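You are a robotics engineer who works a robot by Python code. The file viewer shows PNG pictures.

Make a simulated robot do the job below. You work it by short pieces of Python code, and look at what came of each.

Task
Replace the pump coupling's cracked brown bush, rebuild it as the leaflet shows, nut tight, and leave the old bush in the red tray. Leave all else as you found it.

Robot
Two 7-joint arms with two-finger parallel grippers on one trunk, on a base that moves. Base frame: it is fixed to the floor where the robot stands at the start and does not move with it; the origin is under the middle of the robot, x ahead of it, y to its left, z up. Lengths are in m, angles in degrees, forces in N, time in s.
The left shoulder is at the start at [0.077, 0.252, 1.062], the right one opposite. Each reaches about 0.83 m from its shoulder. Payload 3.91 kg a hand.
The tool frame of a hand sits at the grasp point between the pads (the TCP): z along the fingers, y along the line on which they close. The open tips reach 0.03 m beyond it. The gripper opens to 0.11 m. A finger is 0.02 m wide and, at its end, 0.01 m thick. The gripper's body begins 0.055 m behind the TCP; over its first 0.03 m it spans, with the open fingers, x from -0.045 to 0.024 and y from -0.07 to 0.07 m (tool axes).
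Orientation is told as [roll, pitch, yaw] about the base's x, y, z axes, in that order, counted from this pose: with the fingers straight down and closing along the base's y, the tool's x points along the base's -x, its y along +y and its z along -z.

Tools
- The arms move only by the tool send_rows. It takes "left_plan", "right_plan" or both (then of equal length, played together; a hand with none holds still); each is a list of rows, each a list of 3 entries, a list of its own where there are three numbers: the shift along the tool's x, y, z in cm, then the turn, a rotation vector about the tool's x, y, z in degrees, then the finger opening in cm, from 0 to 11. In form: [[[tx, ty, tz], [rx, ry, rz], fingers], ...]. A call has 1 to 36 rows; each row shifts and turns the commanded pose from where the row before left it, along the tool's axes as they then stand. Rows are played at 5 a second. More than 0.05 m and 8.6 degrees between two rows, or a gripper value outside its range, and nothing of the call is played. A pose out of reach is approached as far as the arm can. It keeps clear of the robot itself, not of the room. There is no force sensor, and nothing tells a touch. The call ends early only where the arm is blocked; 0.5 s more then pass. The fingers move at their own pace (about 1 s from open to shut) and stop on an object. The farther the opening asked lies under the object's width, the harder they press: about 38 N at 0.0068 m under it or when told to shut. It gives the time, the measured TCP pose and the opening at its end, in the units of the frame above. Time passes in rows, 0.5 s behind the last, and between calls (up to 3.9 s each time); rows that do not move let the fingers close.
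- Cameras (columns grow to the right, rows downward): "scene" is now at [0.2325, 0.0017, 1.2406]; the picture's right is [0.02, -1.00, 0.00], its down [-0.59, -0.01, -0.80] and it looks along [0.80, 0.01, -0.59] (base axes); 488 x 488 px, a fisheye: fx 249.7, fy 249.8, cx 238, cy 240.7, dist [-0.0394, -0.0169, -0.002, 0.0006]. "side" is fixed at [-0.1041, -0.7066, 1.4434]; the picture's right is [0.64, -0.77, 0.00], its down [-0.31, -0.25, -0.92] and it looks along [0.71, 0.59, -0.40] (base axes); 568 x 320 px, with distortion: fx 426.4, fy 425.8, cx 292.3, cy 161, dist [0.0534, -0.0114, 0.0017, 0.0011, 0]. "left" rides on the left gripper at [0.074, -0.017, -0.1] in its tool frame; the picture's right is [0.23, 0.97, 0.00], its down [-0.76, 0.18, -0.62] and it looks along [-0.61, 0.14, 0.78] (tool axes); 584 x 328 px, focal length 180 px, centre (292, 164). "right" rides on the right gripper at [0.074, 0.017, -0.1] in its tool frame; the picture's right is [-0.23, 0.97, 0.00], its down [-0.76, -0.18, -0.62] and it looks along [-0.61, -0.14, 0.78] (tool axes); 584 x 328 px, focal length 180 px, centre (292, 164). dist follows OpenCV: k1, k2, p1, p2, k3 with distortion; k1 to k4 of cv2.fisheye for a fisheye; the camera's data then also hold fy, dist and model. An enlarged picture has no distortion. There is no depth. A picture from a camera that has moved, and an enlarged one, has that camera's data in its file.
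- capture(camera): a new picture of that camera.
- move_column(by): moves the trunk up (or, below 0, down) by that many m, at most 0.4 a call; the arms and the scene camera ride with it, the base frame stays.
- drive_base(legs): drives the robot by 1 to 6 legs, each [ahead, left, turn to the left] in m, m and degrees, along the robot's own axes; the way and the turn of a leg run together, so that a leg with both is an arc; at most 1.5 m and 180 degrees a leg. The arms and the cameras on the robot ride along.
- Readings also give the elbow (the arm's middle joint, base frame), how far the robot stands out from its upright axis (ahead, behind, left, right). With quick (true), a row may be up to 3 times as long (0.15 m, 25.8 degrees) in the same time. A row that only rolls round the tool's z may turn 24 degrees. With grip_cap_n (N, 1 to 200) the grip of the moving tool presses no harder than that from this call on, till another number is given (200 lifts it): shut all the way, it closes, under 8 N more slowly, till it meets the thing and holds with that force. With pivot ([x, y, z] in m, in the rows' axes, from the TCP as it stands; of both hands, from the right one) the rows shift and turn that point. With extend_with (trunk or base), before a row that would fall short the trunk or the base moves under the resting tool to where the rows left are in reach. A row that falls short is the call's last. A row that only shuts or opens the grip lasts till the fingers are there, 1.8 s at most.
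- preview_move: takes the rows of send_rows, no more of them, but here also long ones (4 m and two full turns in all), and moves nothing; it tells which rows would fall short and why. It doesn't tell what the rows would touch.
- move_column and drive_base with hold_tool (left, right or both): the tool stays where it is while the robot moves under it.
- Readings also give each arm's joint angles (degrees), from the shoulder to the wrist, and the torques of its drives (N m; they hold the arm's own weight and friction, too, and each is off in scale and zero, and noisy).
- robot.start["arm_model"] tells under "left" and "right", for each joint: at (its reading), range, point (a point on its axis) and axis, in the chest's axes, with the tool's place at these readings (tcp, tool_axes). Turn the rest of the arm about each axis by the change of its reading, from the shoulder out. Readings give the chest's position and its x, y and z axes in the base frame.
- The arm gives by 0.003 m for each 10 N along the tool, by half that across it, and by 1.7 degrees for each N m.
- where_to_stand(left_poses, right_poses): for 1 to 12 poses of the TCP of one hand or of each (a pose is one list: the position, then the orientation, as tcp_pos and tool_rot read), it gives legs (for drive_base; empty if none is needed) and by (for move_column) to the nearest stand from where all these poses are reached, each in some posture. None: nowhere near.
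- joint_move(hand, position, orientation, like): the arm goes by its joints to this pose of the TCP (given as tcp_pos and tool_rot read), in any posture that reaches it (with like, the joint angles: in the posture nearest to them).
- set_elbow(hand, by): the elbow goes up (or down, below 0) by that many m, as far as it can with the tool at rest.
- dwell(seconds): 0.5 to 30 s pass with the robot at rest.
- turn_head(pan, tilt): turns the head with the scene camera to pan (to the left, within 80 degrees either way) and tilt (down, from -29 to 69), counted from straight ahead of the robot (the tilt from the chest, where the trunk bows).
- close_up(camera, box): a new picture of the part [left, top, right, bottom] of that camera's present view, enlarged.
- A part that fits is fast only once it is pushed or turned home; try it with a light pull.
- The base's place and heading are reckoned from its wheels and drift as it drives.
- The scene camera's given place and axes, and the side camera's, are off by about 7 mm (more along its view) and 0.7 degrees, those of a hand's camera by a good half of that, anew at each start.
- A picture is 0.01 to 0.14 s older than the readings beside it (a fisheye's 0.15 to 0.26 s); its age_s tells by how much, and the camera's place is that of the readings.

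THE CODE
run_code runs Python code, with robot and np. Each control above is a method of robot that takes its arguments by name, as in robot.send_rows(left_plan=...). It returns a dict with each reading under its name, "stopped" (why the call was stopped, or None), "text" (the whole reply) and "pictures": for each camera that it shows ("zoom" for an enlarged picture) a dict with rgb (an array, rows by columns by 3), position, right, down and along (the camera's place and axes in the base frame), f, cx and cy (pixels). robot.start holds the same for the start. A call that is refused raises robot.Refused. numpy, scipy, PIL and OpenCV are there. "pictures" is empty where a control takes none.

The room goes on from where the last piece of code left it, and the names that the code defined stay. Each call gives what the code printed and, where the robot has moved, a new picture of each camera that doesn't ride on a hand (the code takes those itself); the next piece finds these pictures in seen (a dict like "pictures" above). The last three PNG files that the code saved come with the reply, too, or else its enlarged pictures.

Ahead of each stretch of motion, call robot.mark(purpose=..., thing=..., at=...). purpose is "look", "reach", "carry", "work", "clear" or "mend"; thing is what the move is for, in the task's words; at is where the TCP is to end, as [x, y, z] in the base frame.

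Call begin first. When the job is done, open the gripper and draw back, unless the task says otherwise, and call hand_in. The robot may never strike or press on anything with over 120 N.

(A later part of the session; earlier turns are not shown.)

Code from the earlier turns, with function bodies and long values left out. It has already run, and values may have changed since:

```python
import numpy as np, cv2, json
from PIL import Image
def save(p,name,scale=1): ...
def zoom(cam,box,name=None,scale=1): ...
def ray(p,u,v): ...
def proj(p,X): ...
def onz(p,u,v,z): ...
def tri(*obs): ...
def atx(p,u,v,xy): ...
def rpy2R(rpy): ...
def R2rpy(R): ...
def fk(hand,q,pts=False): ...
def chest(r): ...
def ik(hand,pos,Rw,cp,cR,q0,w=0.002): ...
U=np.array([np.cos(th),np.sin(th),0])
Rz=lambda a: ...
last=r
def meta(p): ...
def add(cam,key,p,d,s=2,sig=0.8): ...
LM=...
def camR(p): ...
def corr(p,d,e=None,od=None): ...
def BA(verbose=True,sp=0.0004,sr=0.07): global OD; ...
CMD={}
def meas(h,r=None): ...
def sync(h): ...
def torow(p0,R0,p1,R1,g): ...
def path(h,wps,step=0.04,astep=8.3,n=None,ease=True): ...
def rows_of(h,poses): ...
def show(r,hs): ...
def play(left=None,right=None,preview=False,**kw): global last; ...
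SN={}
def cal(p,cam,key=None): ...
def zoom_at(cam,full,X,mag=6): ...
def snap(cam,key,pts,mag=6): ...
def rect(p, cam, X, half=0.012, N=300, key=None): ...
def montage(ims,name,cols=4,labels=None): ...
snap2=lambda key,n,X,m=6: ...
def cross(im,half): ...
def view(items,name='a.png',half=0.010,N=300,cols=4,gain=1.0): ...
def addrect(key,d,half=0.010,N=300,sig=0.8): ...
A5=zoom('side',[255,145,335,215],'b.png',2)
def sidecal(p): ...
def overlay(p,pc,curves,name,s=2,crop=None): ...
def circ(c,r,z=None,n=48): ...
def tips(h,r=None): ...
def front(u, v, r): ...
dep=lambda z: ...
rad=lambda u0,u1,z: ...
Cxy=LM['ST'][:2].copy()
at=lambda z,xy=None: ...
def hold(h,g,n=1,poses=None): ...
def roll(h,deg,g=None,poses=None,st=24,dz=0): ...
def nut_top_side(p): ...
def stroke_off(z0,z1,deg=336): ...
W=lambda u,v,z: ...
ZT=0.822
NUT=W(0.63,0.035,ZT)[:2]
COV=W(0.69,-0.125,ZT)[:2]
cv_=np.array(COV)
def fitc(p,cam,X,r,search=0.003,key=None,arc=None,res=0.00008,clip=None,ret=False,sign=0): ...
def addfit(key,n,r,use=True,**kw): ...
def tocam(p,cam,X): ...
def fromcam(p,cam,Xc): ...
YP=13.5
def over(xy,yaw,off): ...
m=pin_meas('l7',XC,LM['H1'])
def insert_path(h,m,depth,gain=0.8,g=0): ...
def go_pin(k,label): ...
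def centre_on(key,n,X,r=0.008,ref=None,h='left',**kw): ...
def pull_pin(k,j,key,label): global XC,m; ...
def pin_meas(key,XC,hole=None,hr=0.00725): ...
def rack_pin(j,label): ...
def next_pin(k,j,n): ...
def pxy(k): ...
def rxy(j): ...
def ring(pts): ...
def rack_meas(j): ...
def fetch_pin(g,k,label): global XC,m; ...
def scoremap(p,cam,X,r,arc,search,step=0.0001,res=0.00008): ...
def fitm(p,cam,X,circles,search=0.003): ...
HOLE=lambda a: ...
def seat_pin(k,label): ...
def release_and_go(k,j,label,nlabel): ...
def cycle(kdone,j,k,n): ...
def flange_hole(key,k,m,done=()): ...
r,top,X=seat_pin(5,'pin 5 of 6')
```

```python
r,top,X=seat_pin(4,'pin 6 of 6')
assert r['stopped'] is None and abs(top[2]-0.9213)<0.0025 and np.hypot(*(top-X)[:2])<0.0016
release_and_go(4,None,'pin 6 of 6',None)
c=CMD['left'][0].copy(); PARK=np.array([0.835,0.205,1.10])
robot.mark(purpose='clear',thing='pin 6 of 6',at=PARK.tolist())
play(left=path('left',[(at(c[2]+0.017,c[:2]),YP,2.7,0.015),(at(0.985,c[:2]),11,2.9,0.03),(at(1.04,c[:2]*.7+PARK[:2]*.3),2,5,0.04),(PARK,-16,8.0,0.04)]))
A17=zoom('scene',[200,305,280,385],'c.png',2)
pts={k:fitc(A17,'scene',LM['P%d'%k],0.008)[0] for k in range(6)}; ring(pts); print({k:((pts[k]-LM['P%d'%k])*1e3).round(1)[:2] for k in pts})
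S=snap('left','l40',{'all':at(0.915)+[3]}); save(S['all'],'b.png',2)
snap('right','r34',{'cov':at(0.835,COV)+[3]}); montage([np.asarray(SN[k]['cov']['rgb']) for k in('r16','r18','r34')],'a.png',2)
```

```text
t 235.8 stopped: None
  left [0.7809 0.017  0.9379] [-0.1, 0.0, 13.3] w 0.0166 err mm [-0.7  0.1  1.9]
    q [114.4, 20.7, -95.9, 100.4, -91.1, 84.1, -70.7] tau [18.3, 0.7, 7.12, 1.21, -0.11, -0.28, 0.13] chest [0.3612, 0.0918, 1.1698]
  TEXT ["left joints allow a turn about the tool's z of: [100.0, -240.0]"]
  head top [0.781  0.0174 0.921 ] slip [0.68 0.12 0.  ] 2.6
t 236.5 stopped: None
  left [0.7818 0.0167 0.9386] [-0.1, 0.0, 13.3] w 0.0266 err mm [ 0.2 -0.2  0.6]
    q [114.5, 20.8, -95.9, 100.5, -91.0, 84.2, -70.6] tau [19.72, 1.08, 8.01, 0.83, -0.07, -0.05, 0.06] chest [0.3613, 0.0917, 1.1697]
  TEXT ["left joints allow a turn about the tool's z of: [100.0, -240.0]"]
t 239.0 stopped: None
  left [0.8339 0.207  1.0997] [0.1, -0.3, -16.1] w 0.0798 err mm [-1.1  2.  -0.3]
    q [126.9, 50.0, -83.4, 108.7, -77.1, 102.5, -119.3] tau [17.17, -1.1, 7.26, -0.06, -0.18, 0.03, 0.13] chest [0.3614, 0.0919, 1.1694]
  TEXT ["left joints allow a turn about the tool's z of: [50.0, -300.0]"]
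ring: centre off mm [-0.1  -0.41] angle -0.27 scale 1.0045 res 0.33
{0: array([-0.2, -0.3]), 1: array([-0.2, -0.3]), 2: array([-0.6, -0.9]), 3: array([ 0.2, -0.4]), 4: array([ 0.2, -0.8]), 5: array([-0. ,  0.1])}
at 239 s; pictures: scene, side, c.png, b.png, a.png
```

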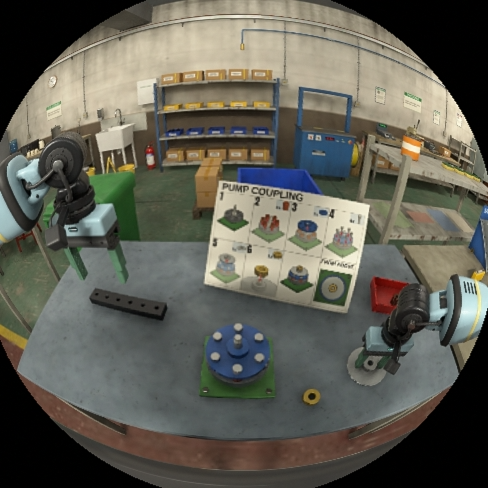

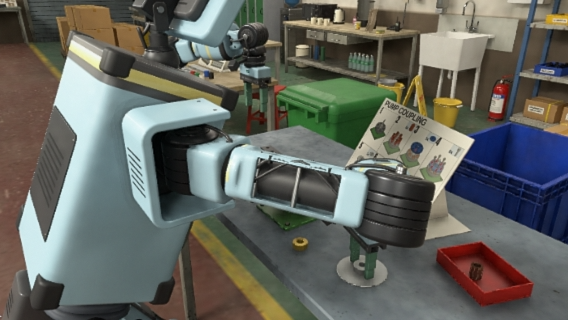

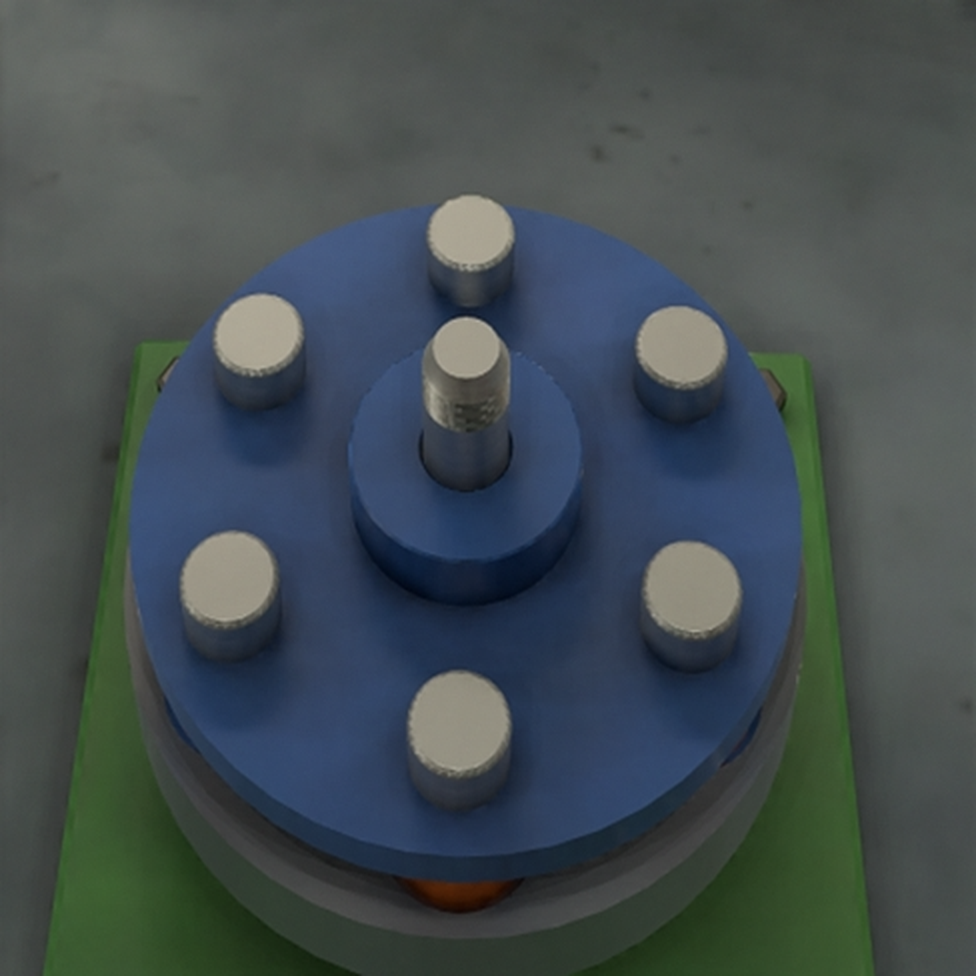

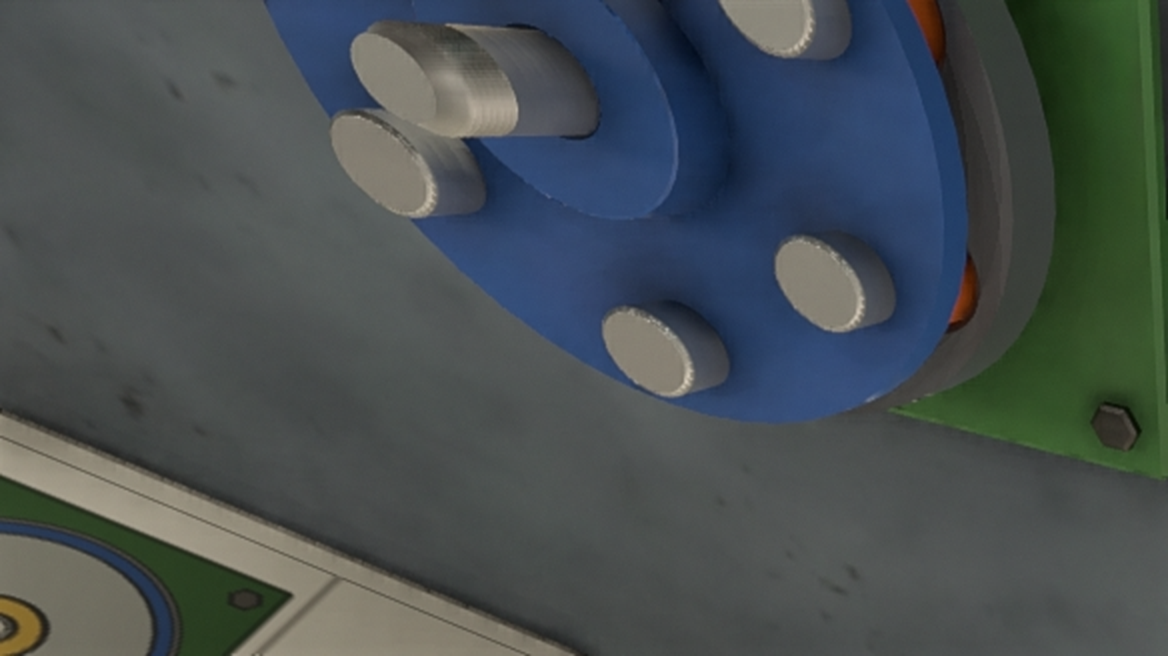

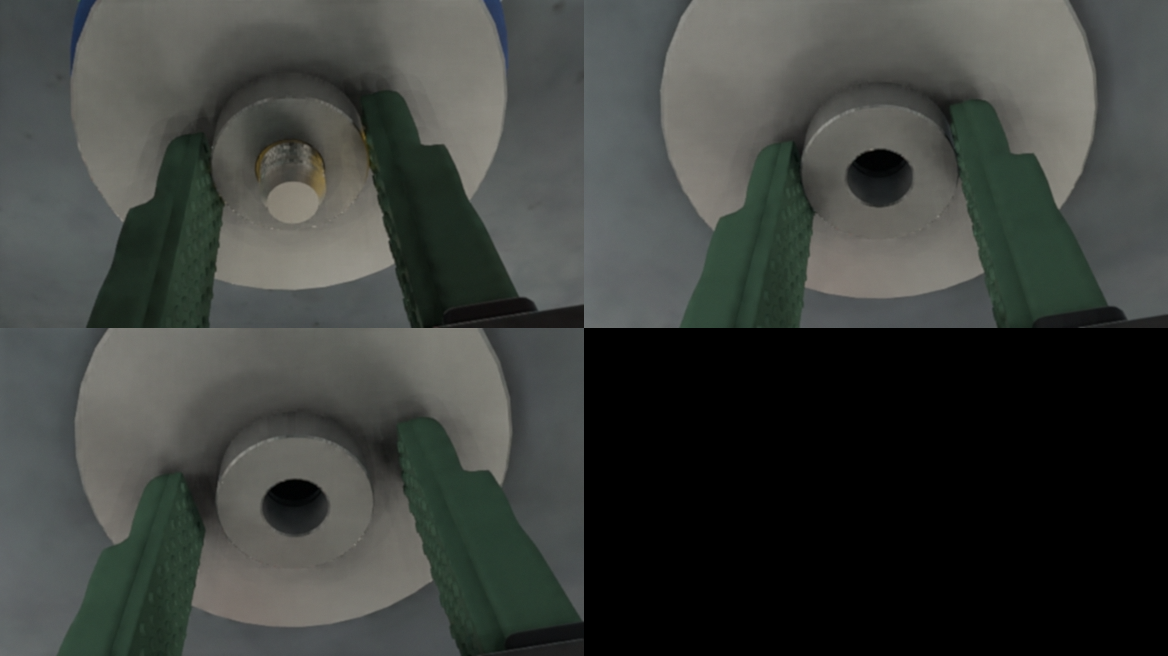

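```python
robot.mark(purpose='carry',thing='cover',at=at(0.959))
play(right=hold('right',0.0,1)); zg=last['right_tcp_pos'][2]
cc=Cxy+[-0.0008,0.0003]
P=path('right',[(at(0.868,COV),-30,0,0.012),(at(0.92,cv_*.97+Cxy*.03),-29,0,0.03),(at(0.99,cv_*.62+Cxy*.38),-24,0,0.045),(at(1.012,cv_*.25+Cxy*.75),-19,0,0.045),(at(1.01,cv_*.03+Cxy*.97),-16.5,0,0.035),(at(0.9985,cc),-16,0,0.008)])
play(right=P)
zc=0.8216+last['right_tcp_pos'][2]-zg; print('cover bottom',zc)
S=snap('right','r35',{'b':at(zc+0.017)+[5]})
A18=zoom('scene',[200,305,280,385],'c.png',2); a=zoom('side',[255,135,335,205],'a.png',2)
ims=[]
for p,cam in((S['b'],'right'),(A18,'scene')):
    P_,q,v=fitm(p,cam,at(zc+0.0171),[(0,0.0087,(0,356))]); ims.append(v); print(cam,(P_[:2]-Cxy)*1e3,q)
P_,q,v=fitm(A18,'scene',LM['P0'],[(0,0.008,(0,356))]); ims.append(v); print('P0 in scene',(P_-LM['P0'])*1e3,q)
P_,q,v=fitm(SN['r17']['cov'],'right',at(0.9429+0.0487),[(0,0.0087,(0,356))]); ims.append(v); print('at removal',(P_[:2]-Cxy)*1e3,q)
montage(ims,'b.png')
```

```text
t 239.9 stopped: None
  right [ 0.6275 -0.3096  0.856 ] [-0.1, -0.2, -29.9] w 0.0391 err mm [-1.3  0.7  0.5]
    q [114.3, 64.1, -111.7, 119.9, -101.6, 71.2, -108.5] tau [12.07, 0.77, 8.06, 2.7, 0.24, 0.25, 0.28] chest [0.3614, 0.0917, 1.1694]
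  TEXT ["right joints allow a turn about the tool's z of: [280.0, -60.0]"]
t 243.3 stopped: None
  right [ 0.7431 -0.0142  0.9989] [-0.1, -0.2, -15.9] w 0.0391 err mm [-1.   0.9  0.4]
    q [125.1, 12.8, -97.7, 99.8, -80.6, 83.2, -94.6] tau [17.52, 1.42, 9.3, 1.21, 0.05, 0.05, 0.17] chest [0.361, 0.0917, 1.1712]
  TEXT ["right joints allow a turn about the tool's z of: [290.0, -70.0]"]
cover bottom 0.9645
right [1.7 0.9] 6.161190457769389
scene [0.4 0.4] 3.7677593016719015
P0 in scene [-0.7 -0.4  0. ] 2.86775059193278
at removal [ 1.6 -0.5] 5.071032987611563
at 243 s; pictures: scene, side, c.png, a.png, b.png
```

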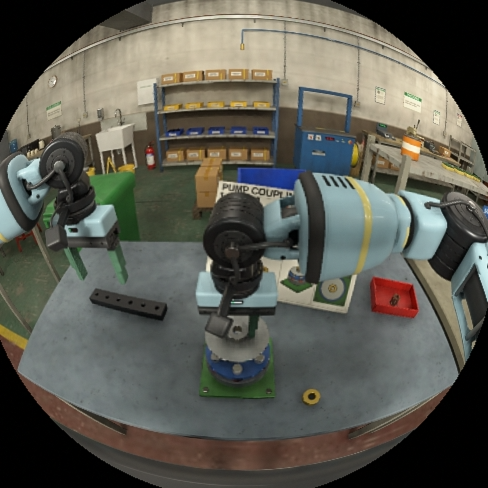

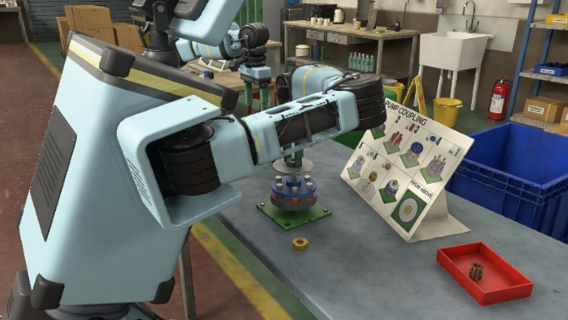

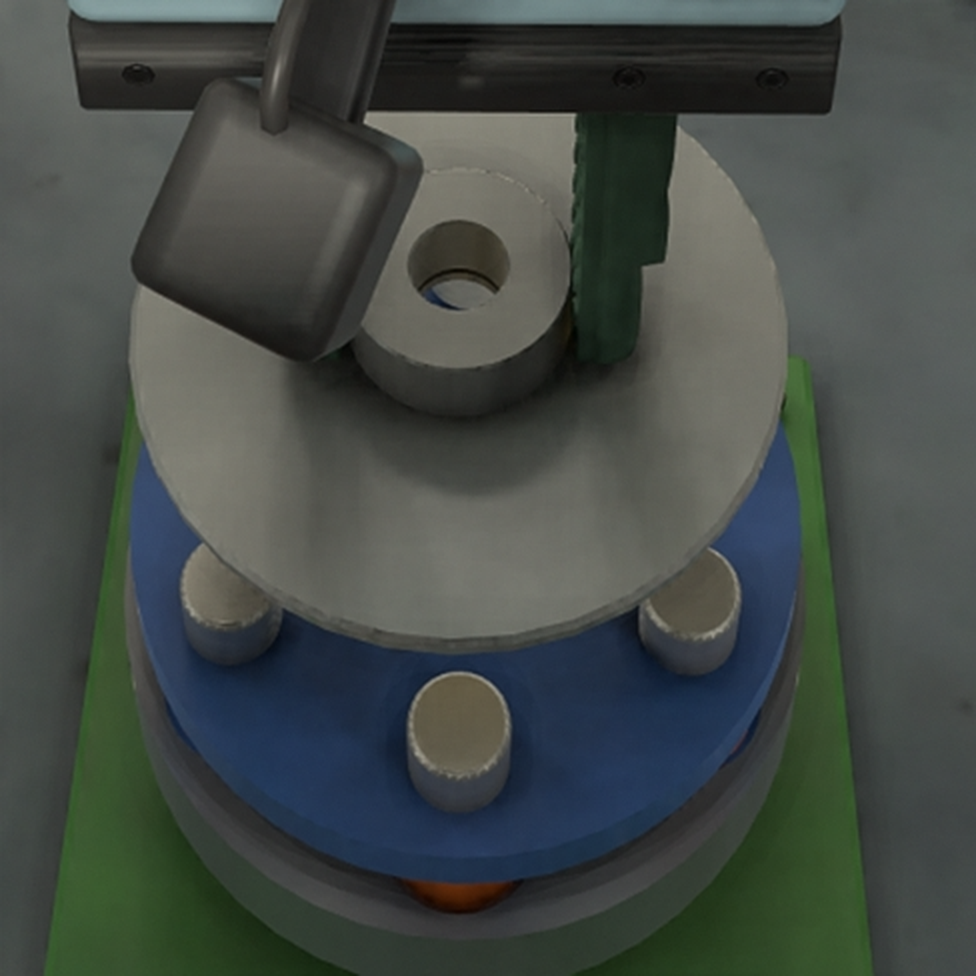

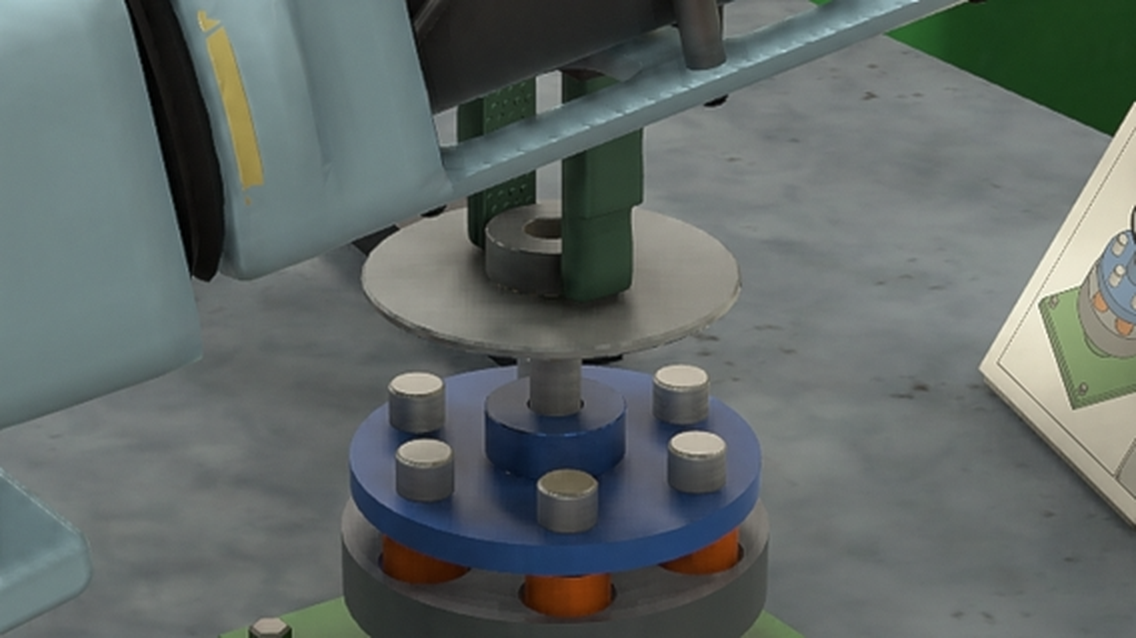

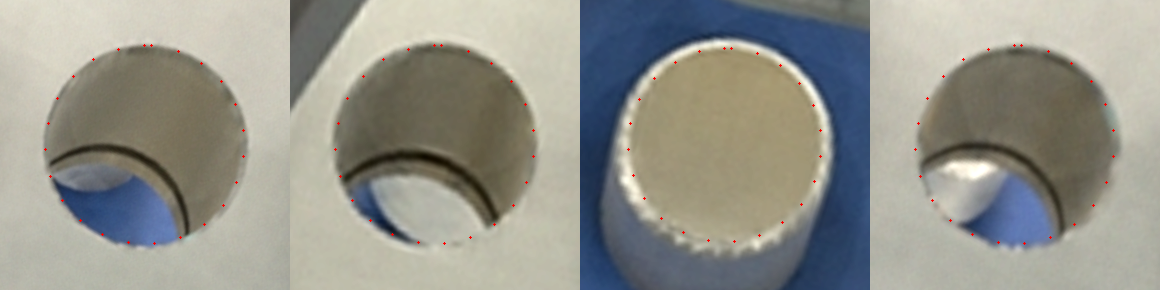

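```python
xy=cc+[0.0001,-0.0011]
play(right=path('right',[(at(0.994,xy),-16,0,0.005),(at(0.982,xy),-16,0,0.003),(at(0.967,xy),-16,0,0.006),(at(0.9585,xy),-16,0,0.0045)]))
a=zoom('side',[255,145,335,215],'a.png',2)
S=snap('right','r36',{'ST':LM['ST'],'cov':at(0.94)+[3]}); montage([np.asarray(SN[k]['cov']['rgb']) for k in('r16','r36')],'b.png',2)
A19=zoom('scene',[290,375,335,420],'c.png',1)
```

```text
t 245.6 stopped: None
  right [ 0.7435 -0.0165  0.9584] [0.0, -0.3, -15.9] w 0.0391 err mm [-0.7 -0.3 -0.1]
    q [121.5, 12.8, -100.4, 100.4, -84.8, 80.2, -93.9] tau [17.49, 1.57, 8.76, 1.92, 0.61, 0.76, 0.24] chest [0.3615, 0.0919, 1.1712]
  TEXT ["right joints allow a turn about the tool's z of: [270.0, -70.0]"]
at 246 s; pictures: scene, side, a.png, b.png, c.png
```

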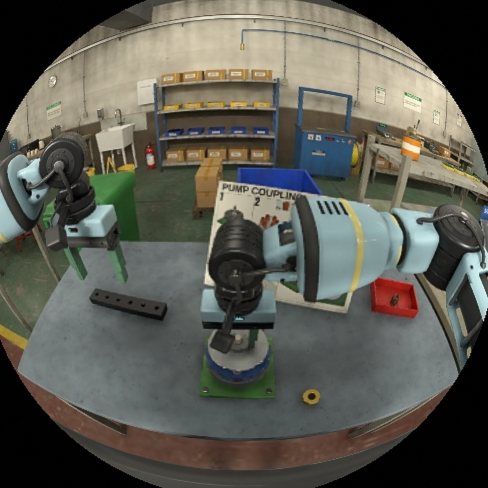

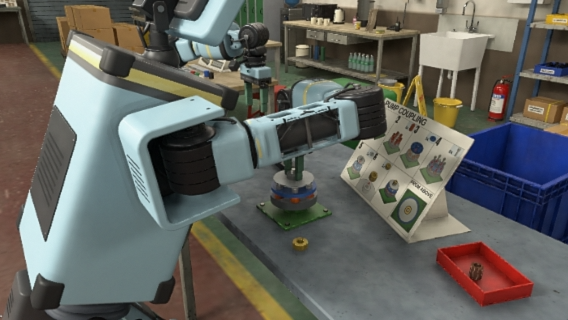

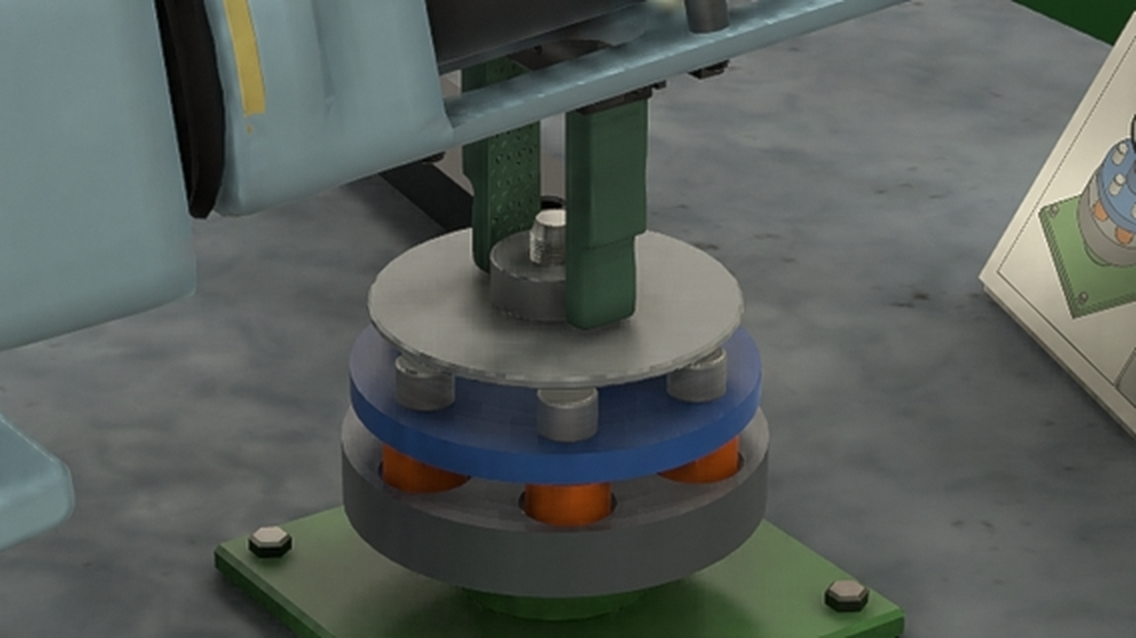

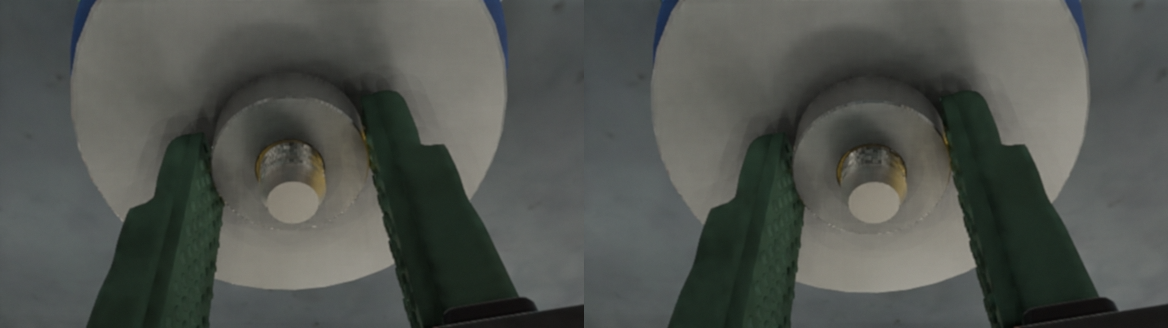

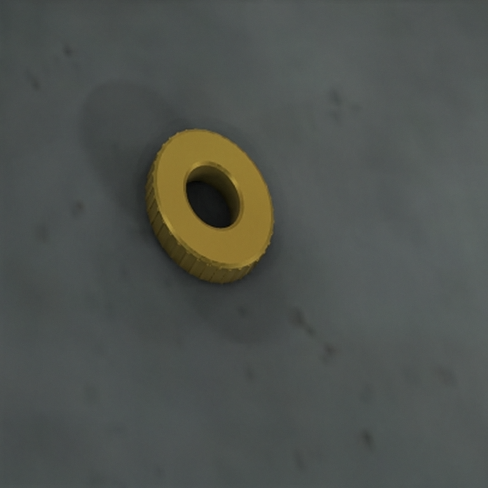

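```python
xy=xy+[0.0004,0.0003]
play(right=path('right',[(at(0.9562,xy),-16,0,0.003)]))
a=zoom('side',[255,145,335,215],'a.png',2)
robot.mark(purpose='clear',thing='cover',at=at(0.957,xy))
play(right=hold('right',5.4,1))
a2=zoom('side',[255,145,335,215],'a.png',2)
n=np.array(NUT); ZN=0.8512
robot.mark(purpose='reach',thing='nut',at=at(ZN,NUT))
P=path('right',[(at(0.972,xy),-16,5.4,0.016),(at(1.0,xy*.96+n*.04),-16,5.4,0.028),(at(0.99,xy*.5+n*.5),-16,5.4,0.04),(at(0.93,xy*.08+n*.92),-16,5.4,0.04),(at(0.88,NUT),-16,5.4,0.026),(at(ZN,NUT),-16,5.4,0.01)])
play(right=P)
S=snap('right','r37',{'nut':at(ZT+0.016,NUT)+[4]}); montage([np.asarray(SN[k]['nut']['rgb']) for k in('r13','r37')],'b.png',2)
for k,z in(('r13',0.8385),('r37',0.8376)):
    P_,q,v=fitm(SN[k]['nut'],'right',at(z,NUT),[(0,0.0095,(0,356))]); print(k,P_,q,tocam(SN[k]['nut'],'right',P_))
P_,q,v=fitm(SN['r6']['ST'],'right',at(0.9589),[(0,0.0095,(0,356))]); print('r6',P_,q,tocam(SN['r6']['ST'],'right',P_))
P_,q,v=fitm(SN['r12']['ST'],'right',at(0.9589+0.0084),[(0,0.0095,(0,356))]); print('r12',P_,q,tocam(SN['r12']['ST'],'right',P_))
Image.fromarray(v).save('c.png')
```

```text
t 246.1 stopped: None
  right [ 0.7437 -0.0165  0.9575] [-0.1, -0.2, -15.9] w 0.0391 err mm [-0.9 -0.6  1.3]
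    q [121.3, 12.6, -100.4, 100.1, -84.9, 80.2, -94.0] tau [16.13, 0.97, 8.31, 1.67, 0.15, 0.15, 0.23] chest [0.3608, 0.0917, 1.1713]
  TEXT ["right joints allow a turn about the tool's z of: [270.0, -70.0]"]
t 246.7 stopped: None
  right [ 0.744  -0.0155  0.9568] [0.0, -0.3, -15.9] w 0.0543 err mm [-0.6  0.4  0.6]
    q [121.2, 12.8, -100.6, 100.3, -85.1, 80.0, -94.0] tau [16.73, 0.77, 8.78, 1.25, 0.2, 0.1, 0.16] chest [0.361, 0.0917, 1.1712]
  TEXT ["right joints allow a turn about the tool's z of: [270.0, -70.0]"]
t 250.1 stopped: None
  right [ 0.6144 -0.1398  0.8497] [-0.1, -0.2, -15.9] w 0.0544 err mm [-0.8  0.2 -1.5]
    q [112.2, 39.6, -113.1, 129.2, -107.4, 72.5, -87.7] tau [13.5, 0.99, 6.99, 3.72, 0.1, 0.09, 0.25] chest [0.3607, 0.0921, 1.1711]
  TEXT ["right joints allow a turn about the tool's z of: [270.0, -90.0]"]
r13 [ 0.6159 -0.14    0.8385] 4.2274115625399045 [ 0.002  -0.0111  0.1313]
r37 [ 0.6167 -0.1406  0.8376] 4.060931048366156 [ 0.0021 -0.0097  0.1328]
r6 [ 0.7449 -0.0152  0.9589] 3.074517029228933 [ 0.0019 -0.0112  0.1326]
r12 [ 0.7447 -0.0148  0.9673] 4.78947259573188 [ 0.0019 -0.0111  0.1326]
at 250 s; pictures: scene, side, a.png, b.png, c.png
```

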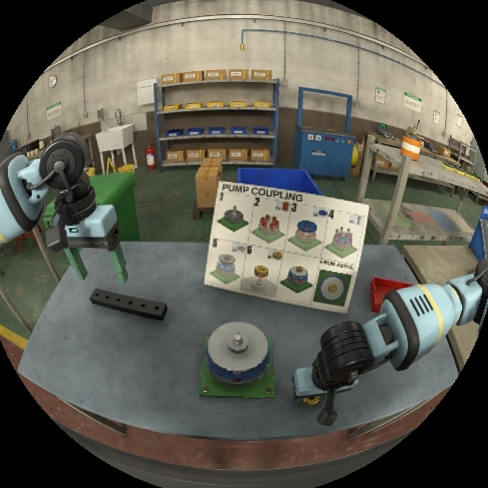

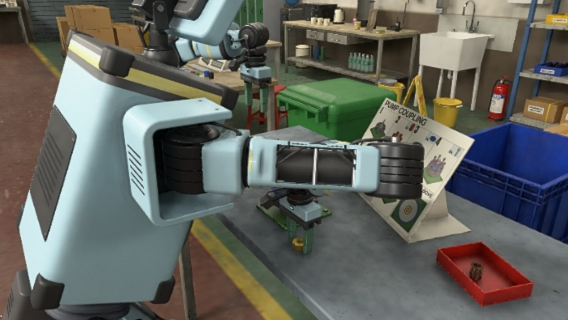

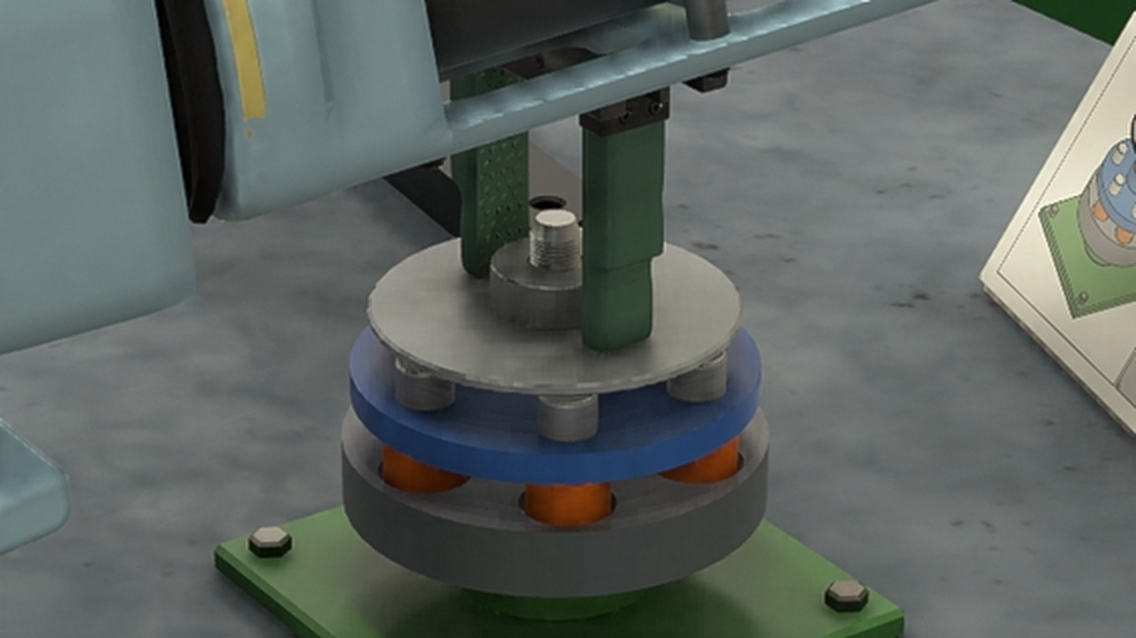

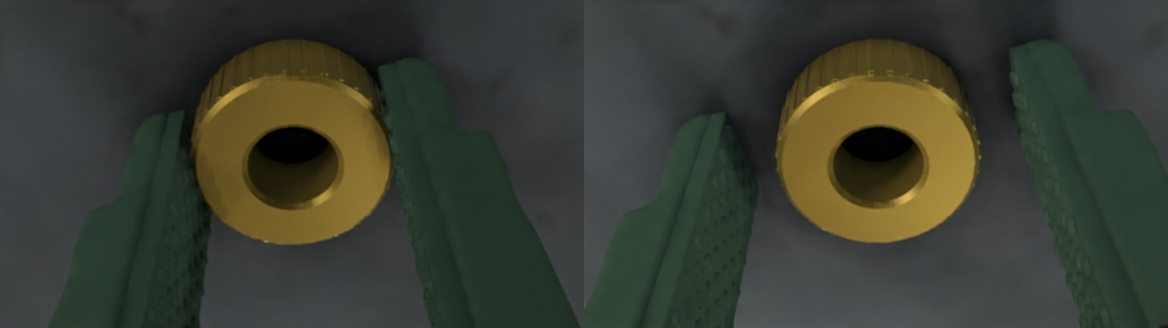

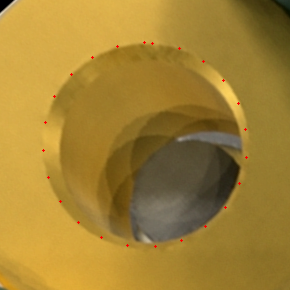

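```python
n2=n+0.0012*U[:2]
robot.mark(purpose='carry',thing='nut',at=at(0.978))
P=path('right',[(at(ZN+0.0005,n2),-16,5.4)]); P=hold('right',0.0,1,P); play(right=P); zg=last['right_tcp_pos'][2]
S=snap('right','r38',{'nut':at(ZT+0.016,NUT)+[5]}); P_,q,v=fitm(S['nut'],'right',at(0.8376,NUT),[(0,0.0095,(0,356))]); XN=tocam(S['nut'],'right',P_); print(P_,q,XN)
cn=Cxy+[0.0002,0.0]
P=path('right',[(at(0.865,n2),-15,0,0.014),(at(0.92,n2*.97+Cxy*.03),-3,0,0.03),(at(0.985,n2*.6+Cxy*.4),20,0,0.035),(at(1.005,n2*.15+Cxy*.85),42,0,0.035),(at(1.001,cn),52,0,0.02),(at(0.9925,cn),56,0,0.005)])
play(right=P)
S=snap('right','r39',{'nut':at(0.978)+[5]}); X=fromcam(S['full'],'right',XN)
P_,q,v=fitm(S['nut'],'right',X,[(0,0.0095,(0,356))]); print('nut top',P_,q,(P_[:2]-Cxy)*1e3)
save(S['nut'],'b.png',1.5)
a=zoom('side',[255,135,335,205],'a.png',2); A20=zoom('scene',[200,305,280,385],'c.png',2)
```

```text
t 250.7 stopped: None
  right [ 0.6153 -0.1394  0.8523] [-0.1, -0.2, -15.9] w 0.0366 err mm [-1.1  0.9  0.6]
    q [112.3, 39.4, -112.9, 129.0, -107.1, 72.6, -87.9] tau [13.9, -0.01, 7.75, 3.52, 0.26, 0.29, 0.18] chest [0.3605, 0.0921, 1.1711]
  TEXT ["right joints allow a turn about the tool's z of: [270.0, -90.0]"]
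[ 0.6164 -0.1403  0.8376] 4.259373270869537 [ 0.002  -0.0114  0.1327]
t 253.6 stopped: None
  right [ 0.7439 -0.0142  0.9924] [0.0, 0.0, 56.0] w 0.0364 err mm [-1.2  1.2 -0.1]
    q [123.6, 13.1, -96.9, 99.9, -81.8, 83.8, -166.4] tau [18.17, 1.38, 9.62, 1.05, 0.16, 0.09, 0.24] chest [0.3619, 0.0916, 1.1702]
  TEXT ["right joints allow a turn about the tool's z of: [360.0, 0.0]"]
nut top [ 0.744  -0.0147  0.9793] 4.033242939076926 [-0.8857  0.6991]
at 254 s; pictures: scene, side, b.png, a.png, c.png
```

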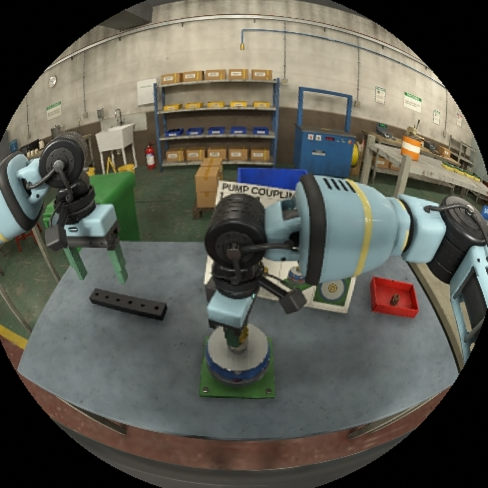

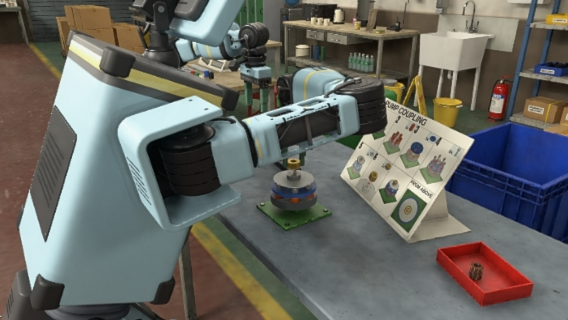

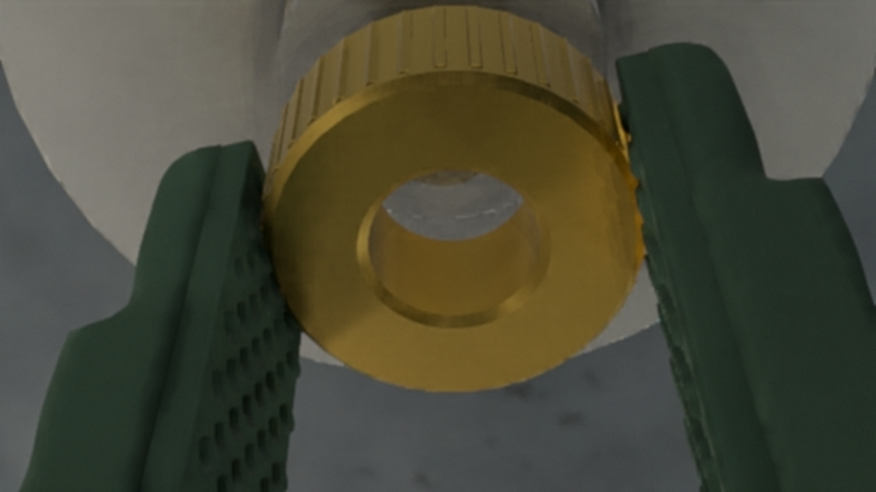

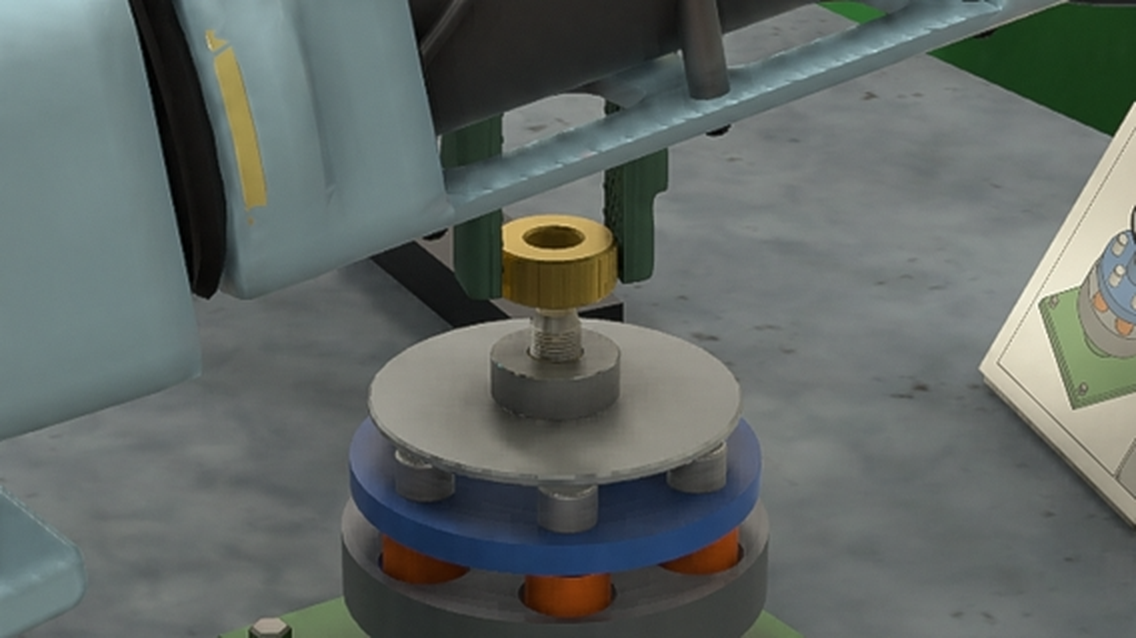

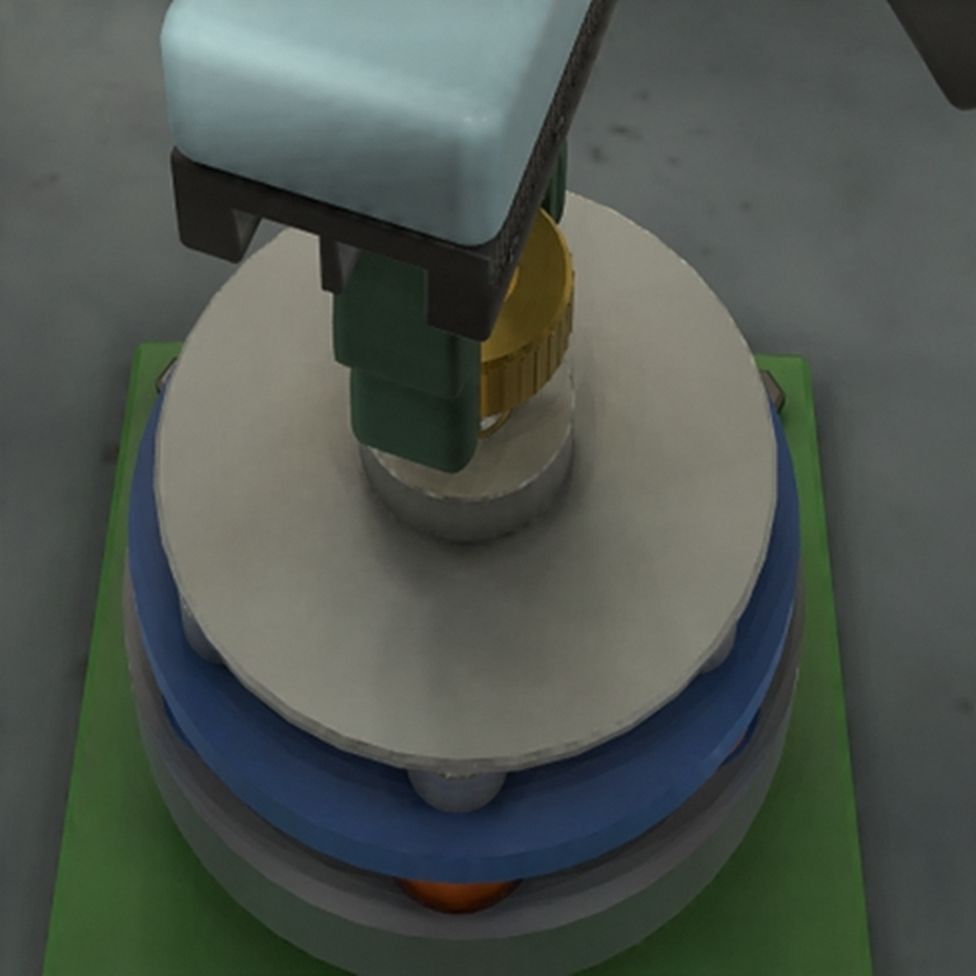

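```python
cn=cn+[0.0003,-0.0003]
play(right=path('right',[(at(0.984,cn),56,0,0.0043),(at(0.9774,cn),56,0,0.0022)]))
a=zoom('side',[255,145,335,215],'a.png',2); print(nut_top_side(a),'seated was',nut_top_side(A5))
```

```text
t 254.9 stopped: None
  right [ 0.7454 -0.0151  0.9785] [0.0, -0.1, 55.8] w 0.0364 err mm [-0.   0.6  1.1]
    q [122.3, 13.1, -97.9, 100.0, -83.4, 82.7, -166.2] tau [17.14, 0.52, 9.45, 1.4, 0.34, 0.19, 0.27] chest [0.362, 0.0918, 1.1702]
  TEXT ["right joints allow a turn about the tool's z of: [360.0, 0.0]"]
(np.float64(83.69), np.float64(130.6)) seated was (np.float64(94.01), np.float64(141.27))
at 255 s; pictures: scene, side, a.png
```

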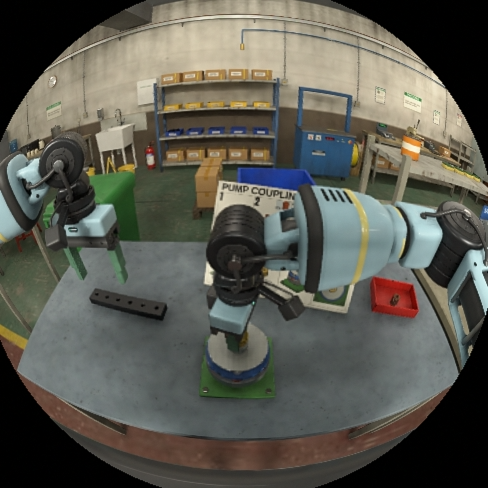

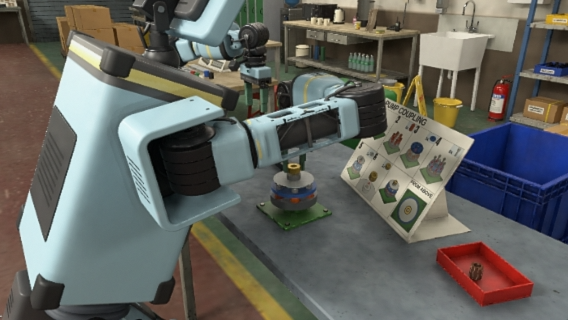

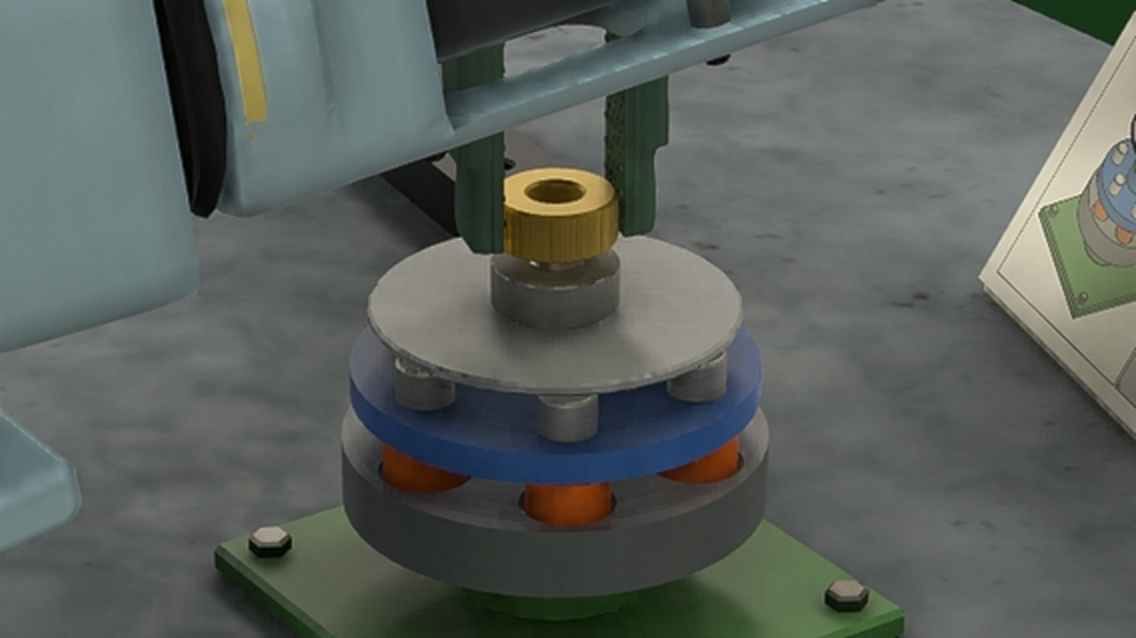

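```python
def turn_on(dz,deg=336):
    P=roll('right',-8,st=8,dz=dz*0.35); P=roll('right',-96,poses=P); P=roll('right',-8,poses=P,st=8,dz=dz*0.33); P=roll('right',-96,poses=P); P=roll('right',-8,poses=P,st=8,dz=dz*0.32); P=roll('right',-(deg-216),poses=P)
    return play(right=P)
def nutcheck(key):
    a=zoom('side',[255,145,335,215],'a.png',2); e=nut_top_side(a); print('edges',e,'mm over the seat',round((94.01-e[0])/1.47,2),round((141.27-e[1])/1.47,2))
    snap('right',key,{'ST':LM['ST']}); return a
robot.mark(purpose='work',thing='nut (screw on)',at=at(0.975))
turn_on(-0.0024); nutcheck('t1')
montage([np.asarray(SN[k]['ST']['rgb']) for k in('r11','t1')],'b.png',2)
```

```text
t 258.5 stopped: None
  right [ 0.7449 -0.015   0.9761] [-0.3, 0.1, 79.8] w 0.0363 err mm [-0.5  0.7  1.1]
    q [143.0, 5.0, -122.5, 99.8, -62.4, 59.4, 162.3] tau [15.44, 1.98, 6.6, 0.13, 0.56, 0.31, 0.26] chest [0.3607, 0.0918, 1.1726]
  TEXT ["right joints allow a turn about the tool's z of: [30.0, -340.0]"]
edges (np.float64(87.13), np.float64(134.24)) mm over the seat 4.68 4.78
at 258 s; pictures: scene, side, a.png, b.png
```

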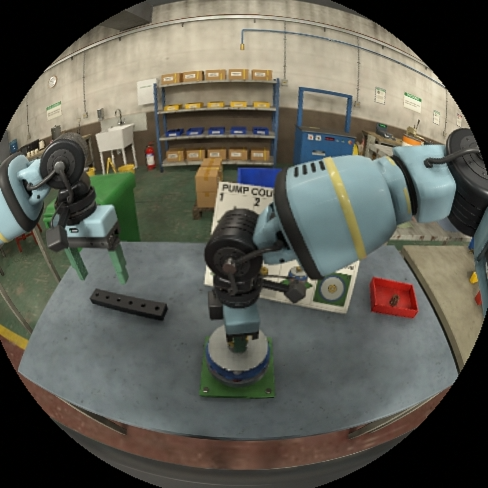

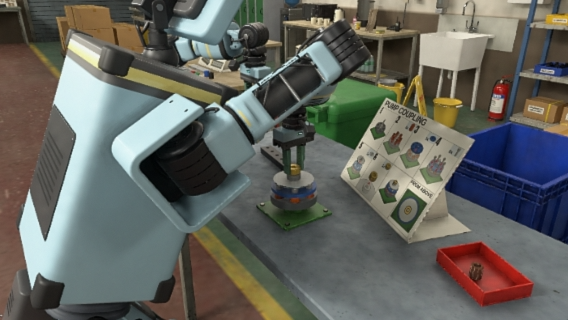

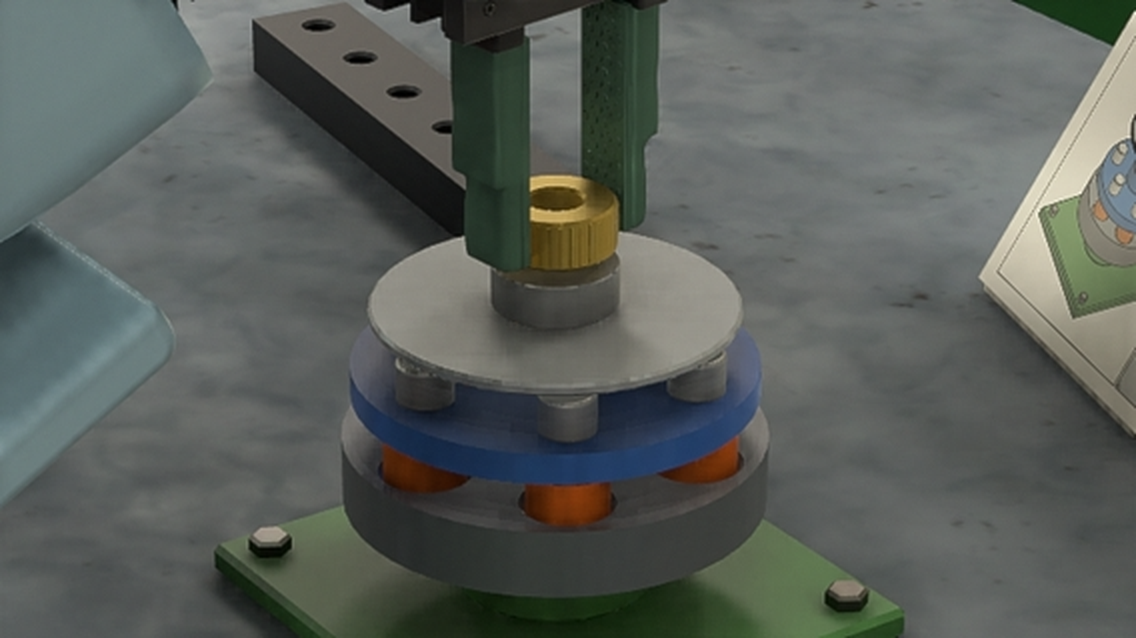

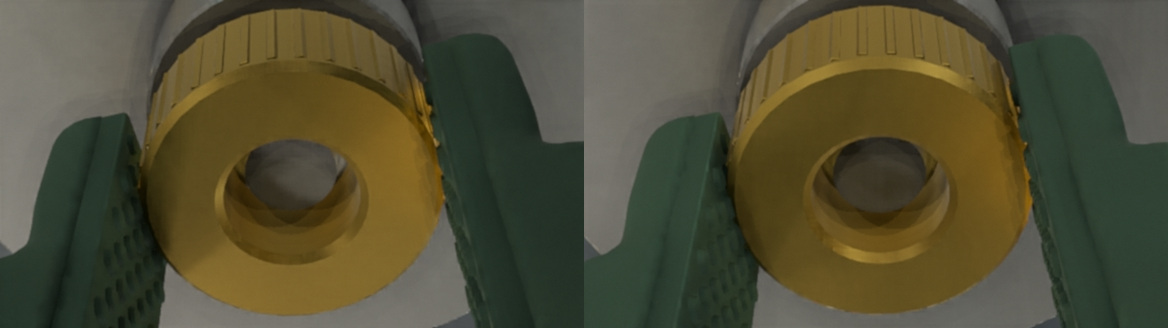

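```python
def regrip(z,yaw=56):
    P=hold('right',5.0,1)
    P=roll('right',8,poses=P,st=8,dz=z-CMD['right'][0][2]); P=roll('right',yaw-P[-1][3],poses=P)
    P=hold('right',0.0,1,P); return play(right=P)
regrip(0.9768); turn_on(-0.0017); nutcheck('t2')
regrip(0.9754); turn_on(-0.0017); nutcheck('t3')
montage([np.asarray(SN[k]['ST']['rgb']) for k in('t2','t3')],'b.png',2)
```

```text
t 263.2 stopped: None
  right [ 0.7449 -0.015   0.9759] [0.2, -0.3, 56.2] w 0.0368 err mm [-0.5  0.7 -0.9]
    q [121.6, 13.1, -98.1, 99.8, -83.8, 82.4, -166.7] tau [17.61, 0.53, 8.85, 1.02, 0.22, 0.2, 0.18] chest [0.3608, 0.0917, 1.1725]
  TEXT ["right joints allow a turn about the tool's z of: [360.0, 0.0]"]
t 266.8 stopped: None
  right [ 0.7462 -0.0151  0.9751] [0.1, 0.0, 80.0] w 0.0368 err mm [0.8 0.6 0. ]
    q [142.5, 5.8, -121.2, 99.9, -63.4, 60.6, 162.9] tau [16.07, 1.94, 7.37, 0.22, 0.92, 0.3, 0.29] chest [0.3621, 0.091, 1.1694]
  TEXT ["right joints allow a turn about the tool's z of: [30.0, -340.0]"]
edges (np.float64(89.14), np.float64(136.25)) mm over the seat 3.31 3.41
t 271.4 stopped: None
  right [ 0.7461 -0.015   0.9751] [0.0, -0.2, 56.4] w 0.0372 err mm [ 0.7  0.7 -0.3]
    q [121.1, 13.1, -97.3, 99.9, -84.4, 83.0, -166.5] tau [17.61, 0.48, 9.08, 1.92, 0.54, 0.12, 0.29] chest [0.3613, 0.0924, 1.1717]
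  TEXT ["right joints allow a turn about the tool's z of: [360.0, 0.0]"]
t 275.2 stopped: None
  right [ 0.7451 -0.0167  0.9734] [-0.1, -0.2, 79.9] w 0.0372 err mm [-0.3 -1.  -0.3]
    q [142.7, 6.4, -120.3, 100.2, -64.0, 61.3, 163.4] tau [16.52, 2.52, 7.34, -1.18, 0.35, 0.43, 0.27] chest [0.3624, 0.0924, 1.1652]
  TEXT ["right joints allow a turn about the tool's z of: [30.0, -340.0]"]
edges (np.float64(91.21), np.float64(138.41)) mm over the seat 1.9 1.95
at 275 s; pictures: scene, side, a.png, b.png
```

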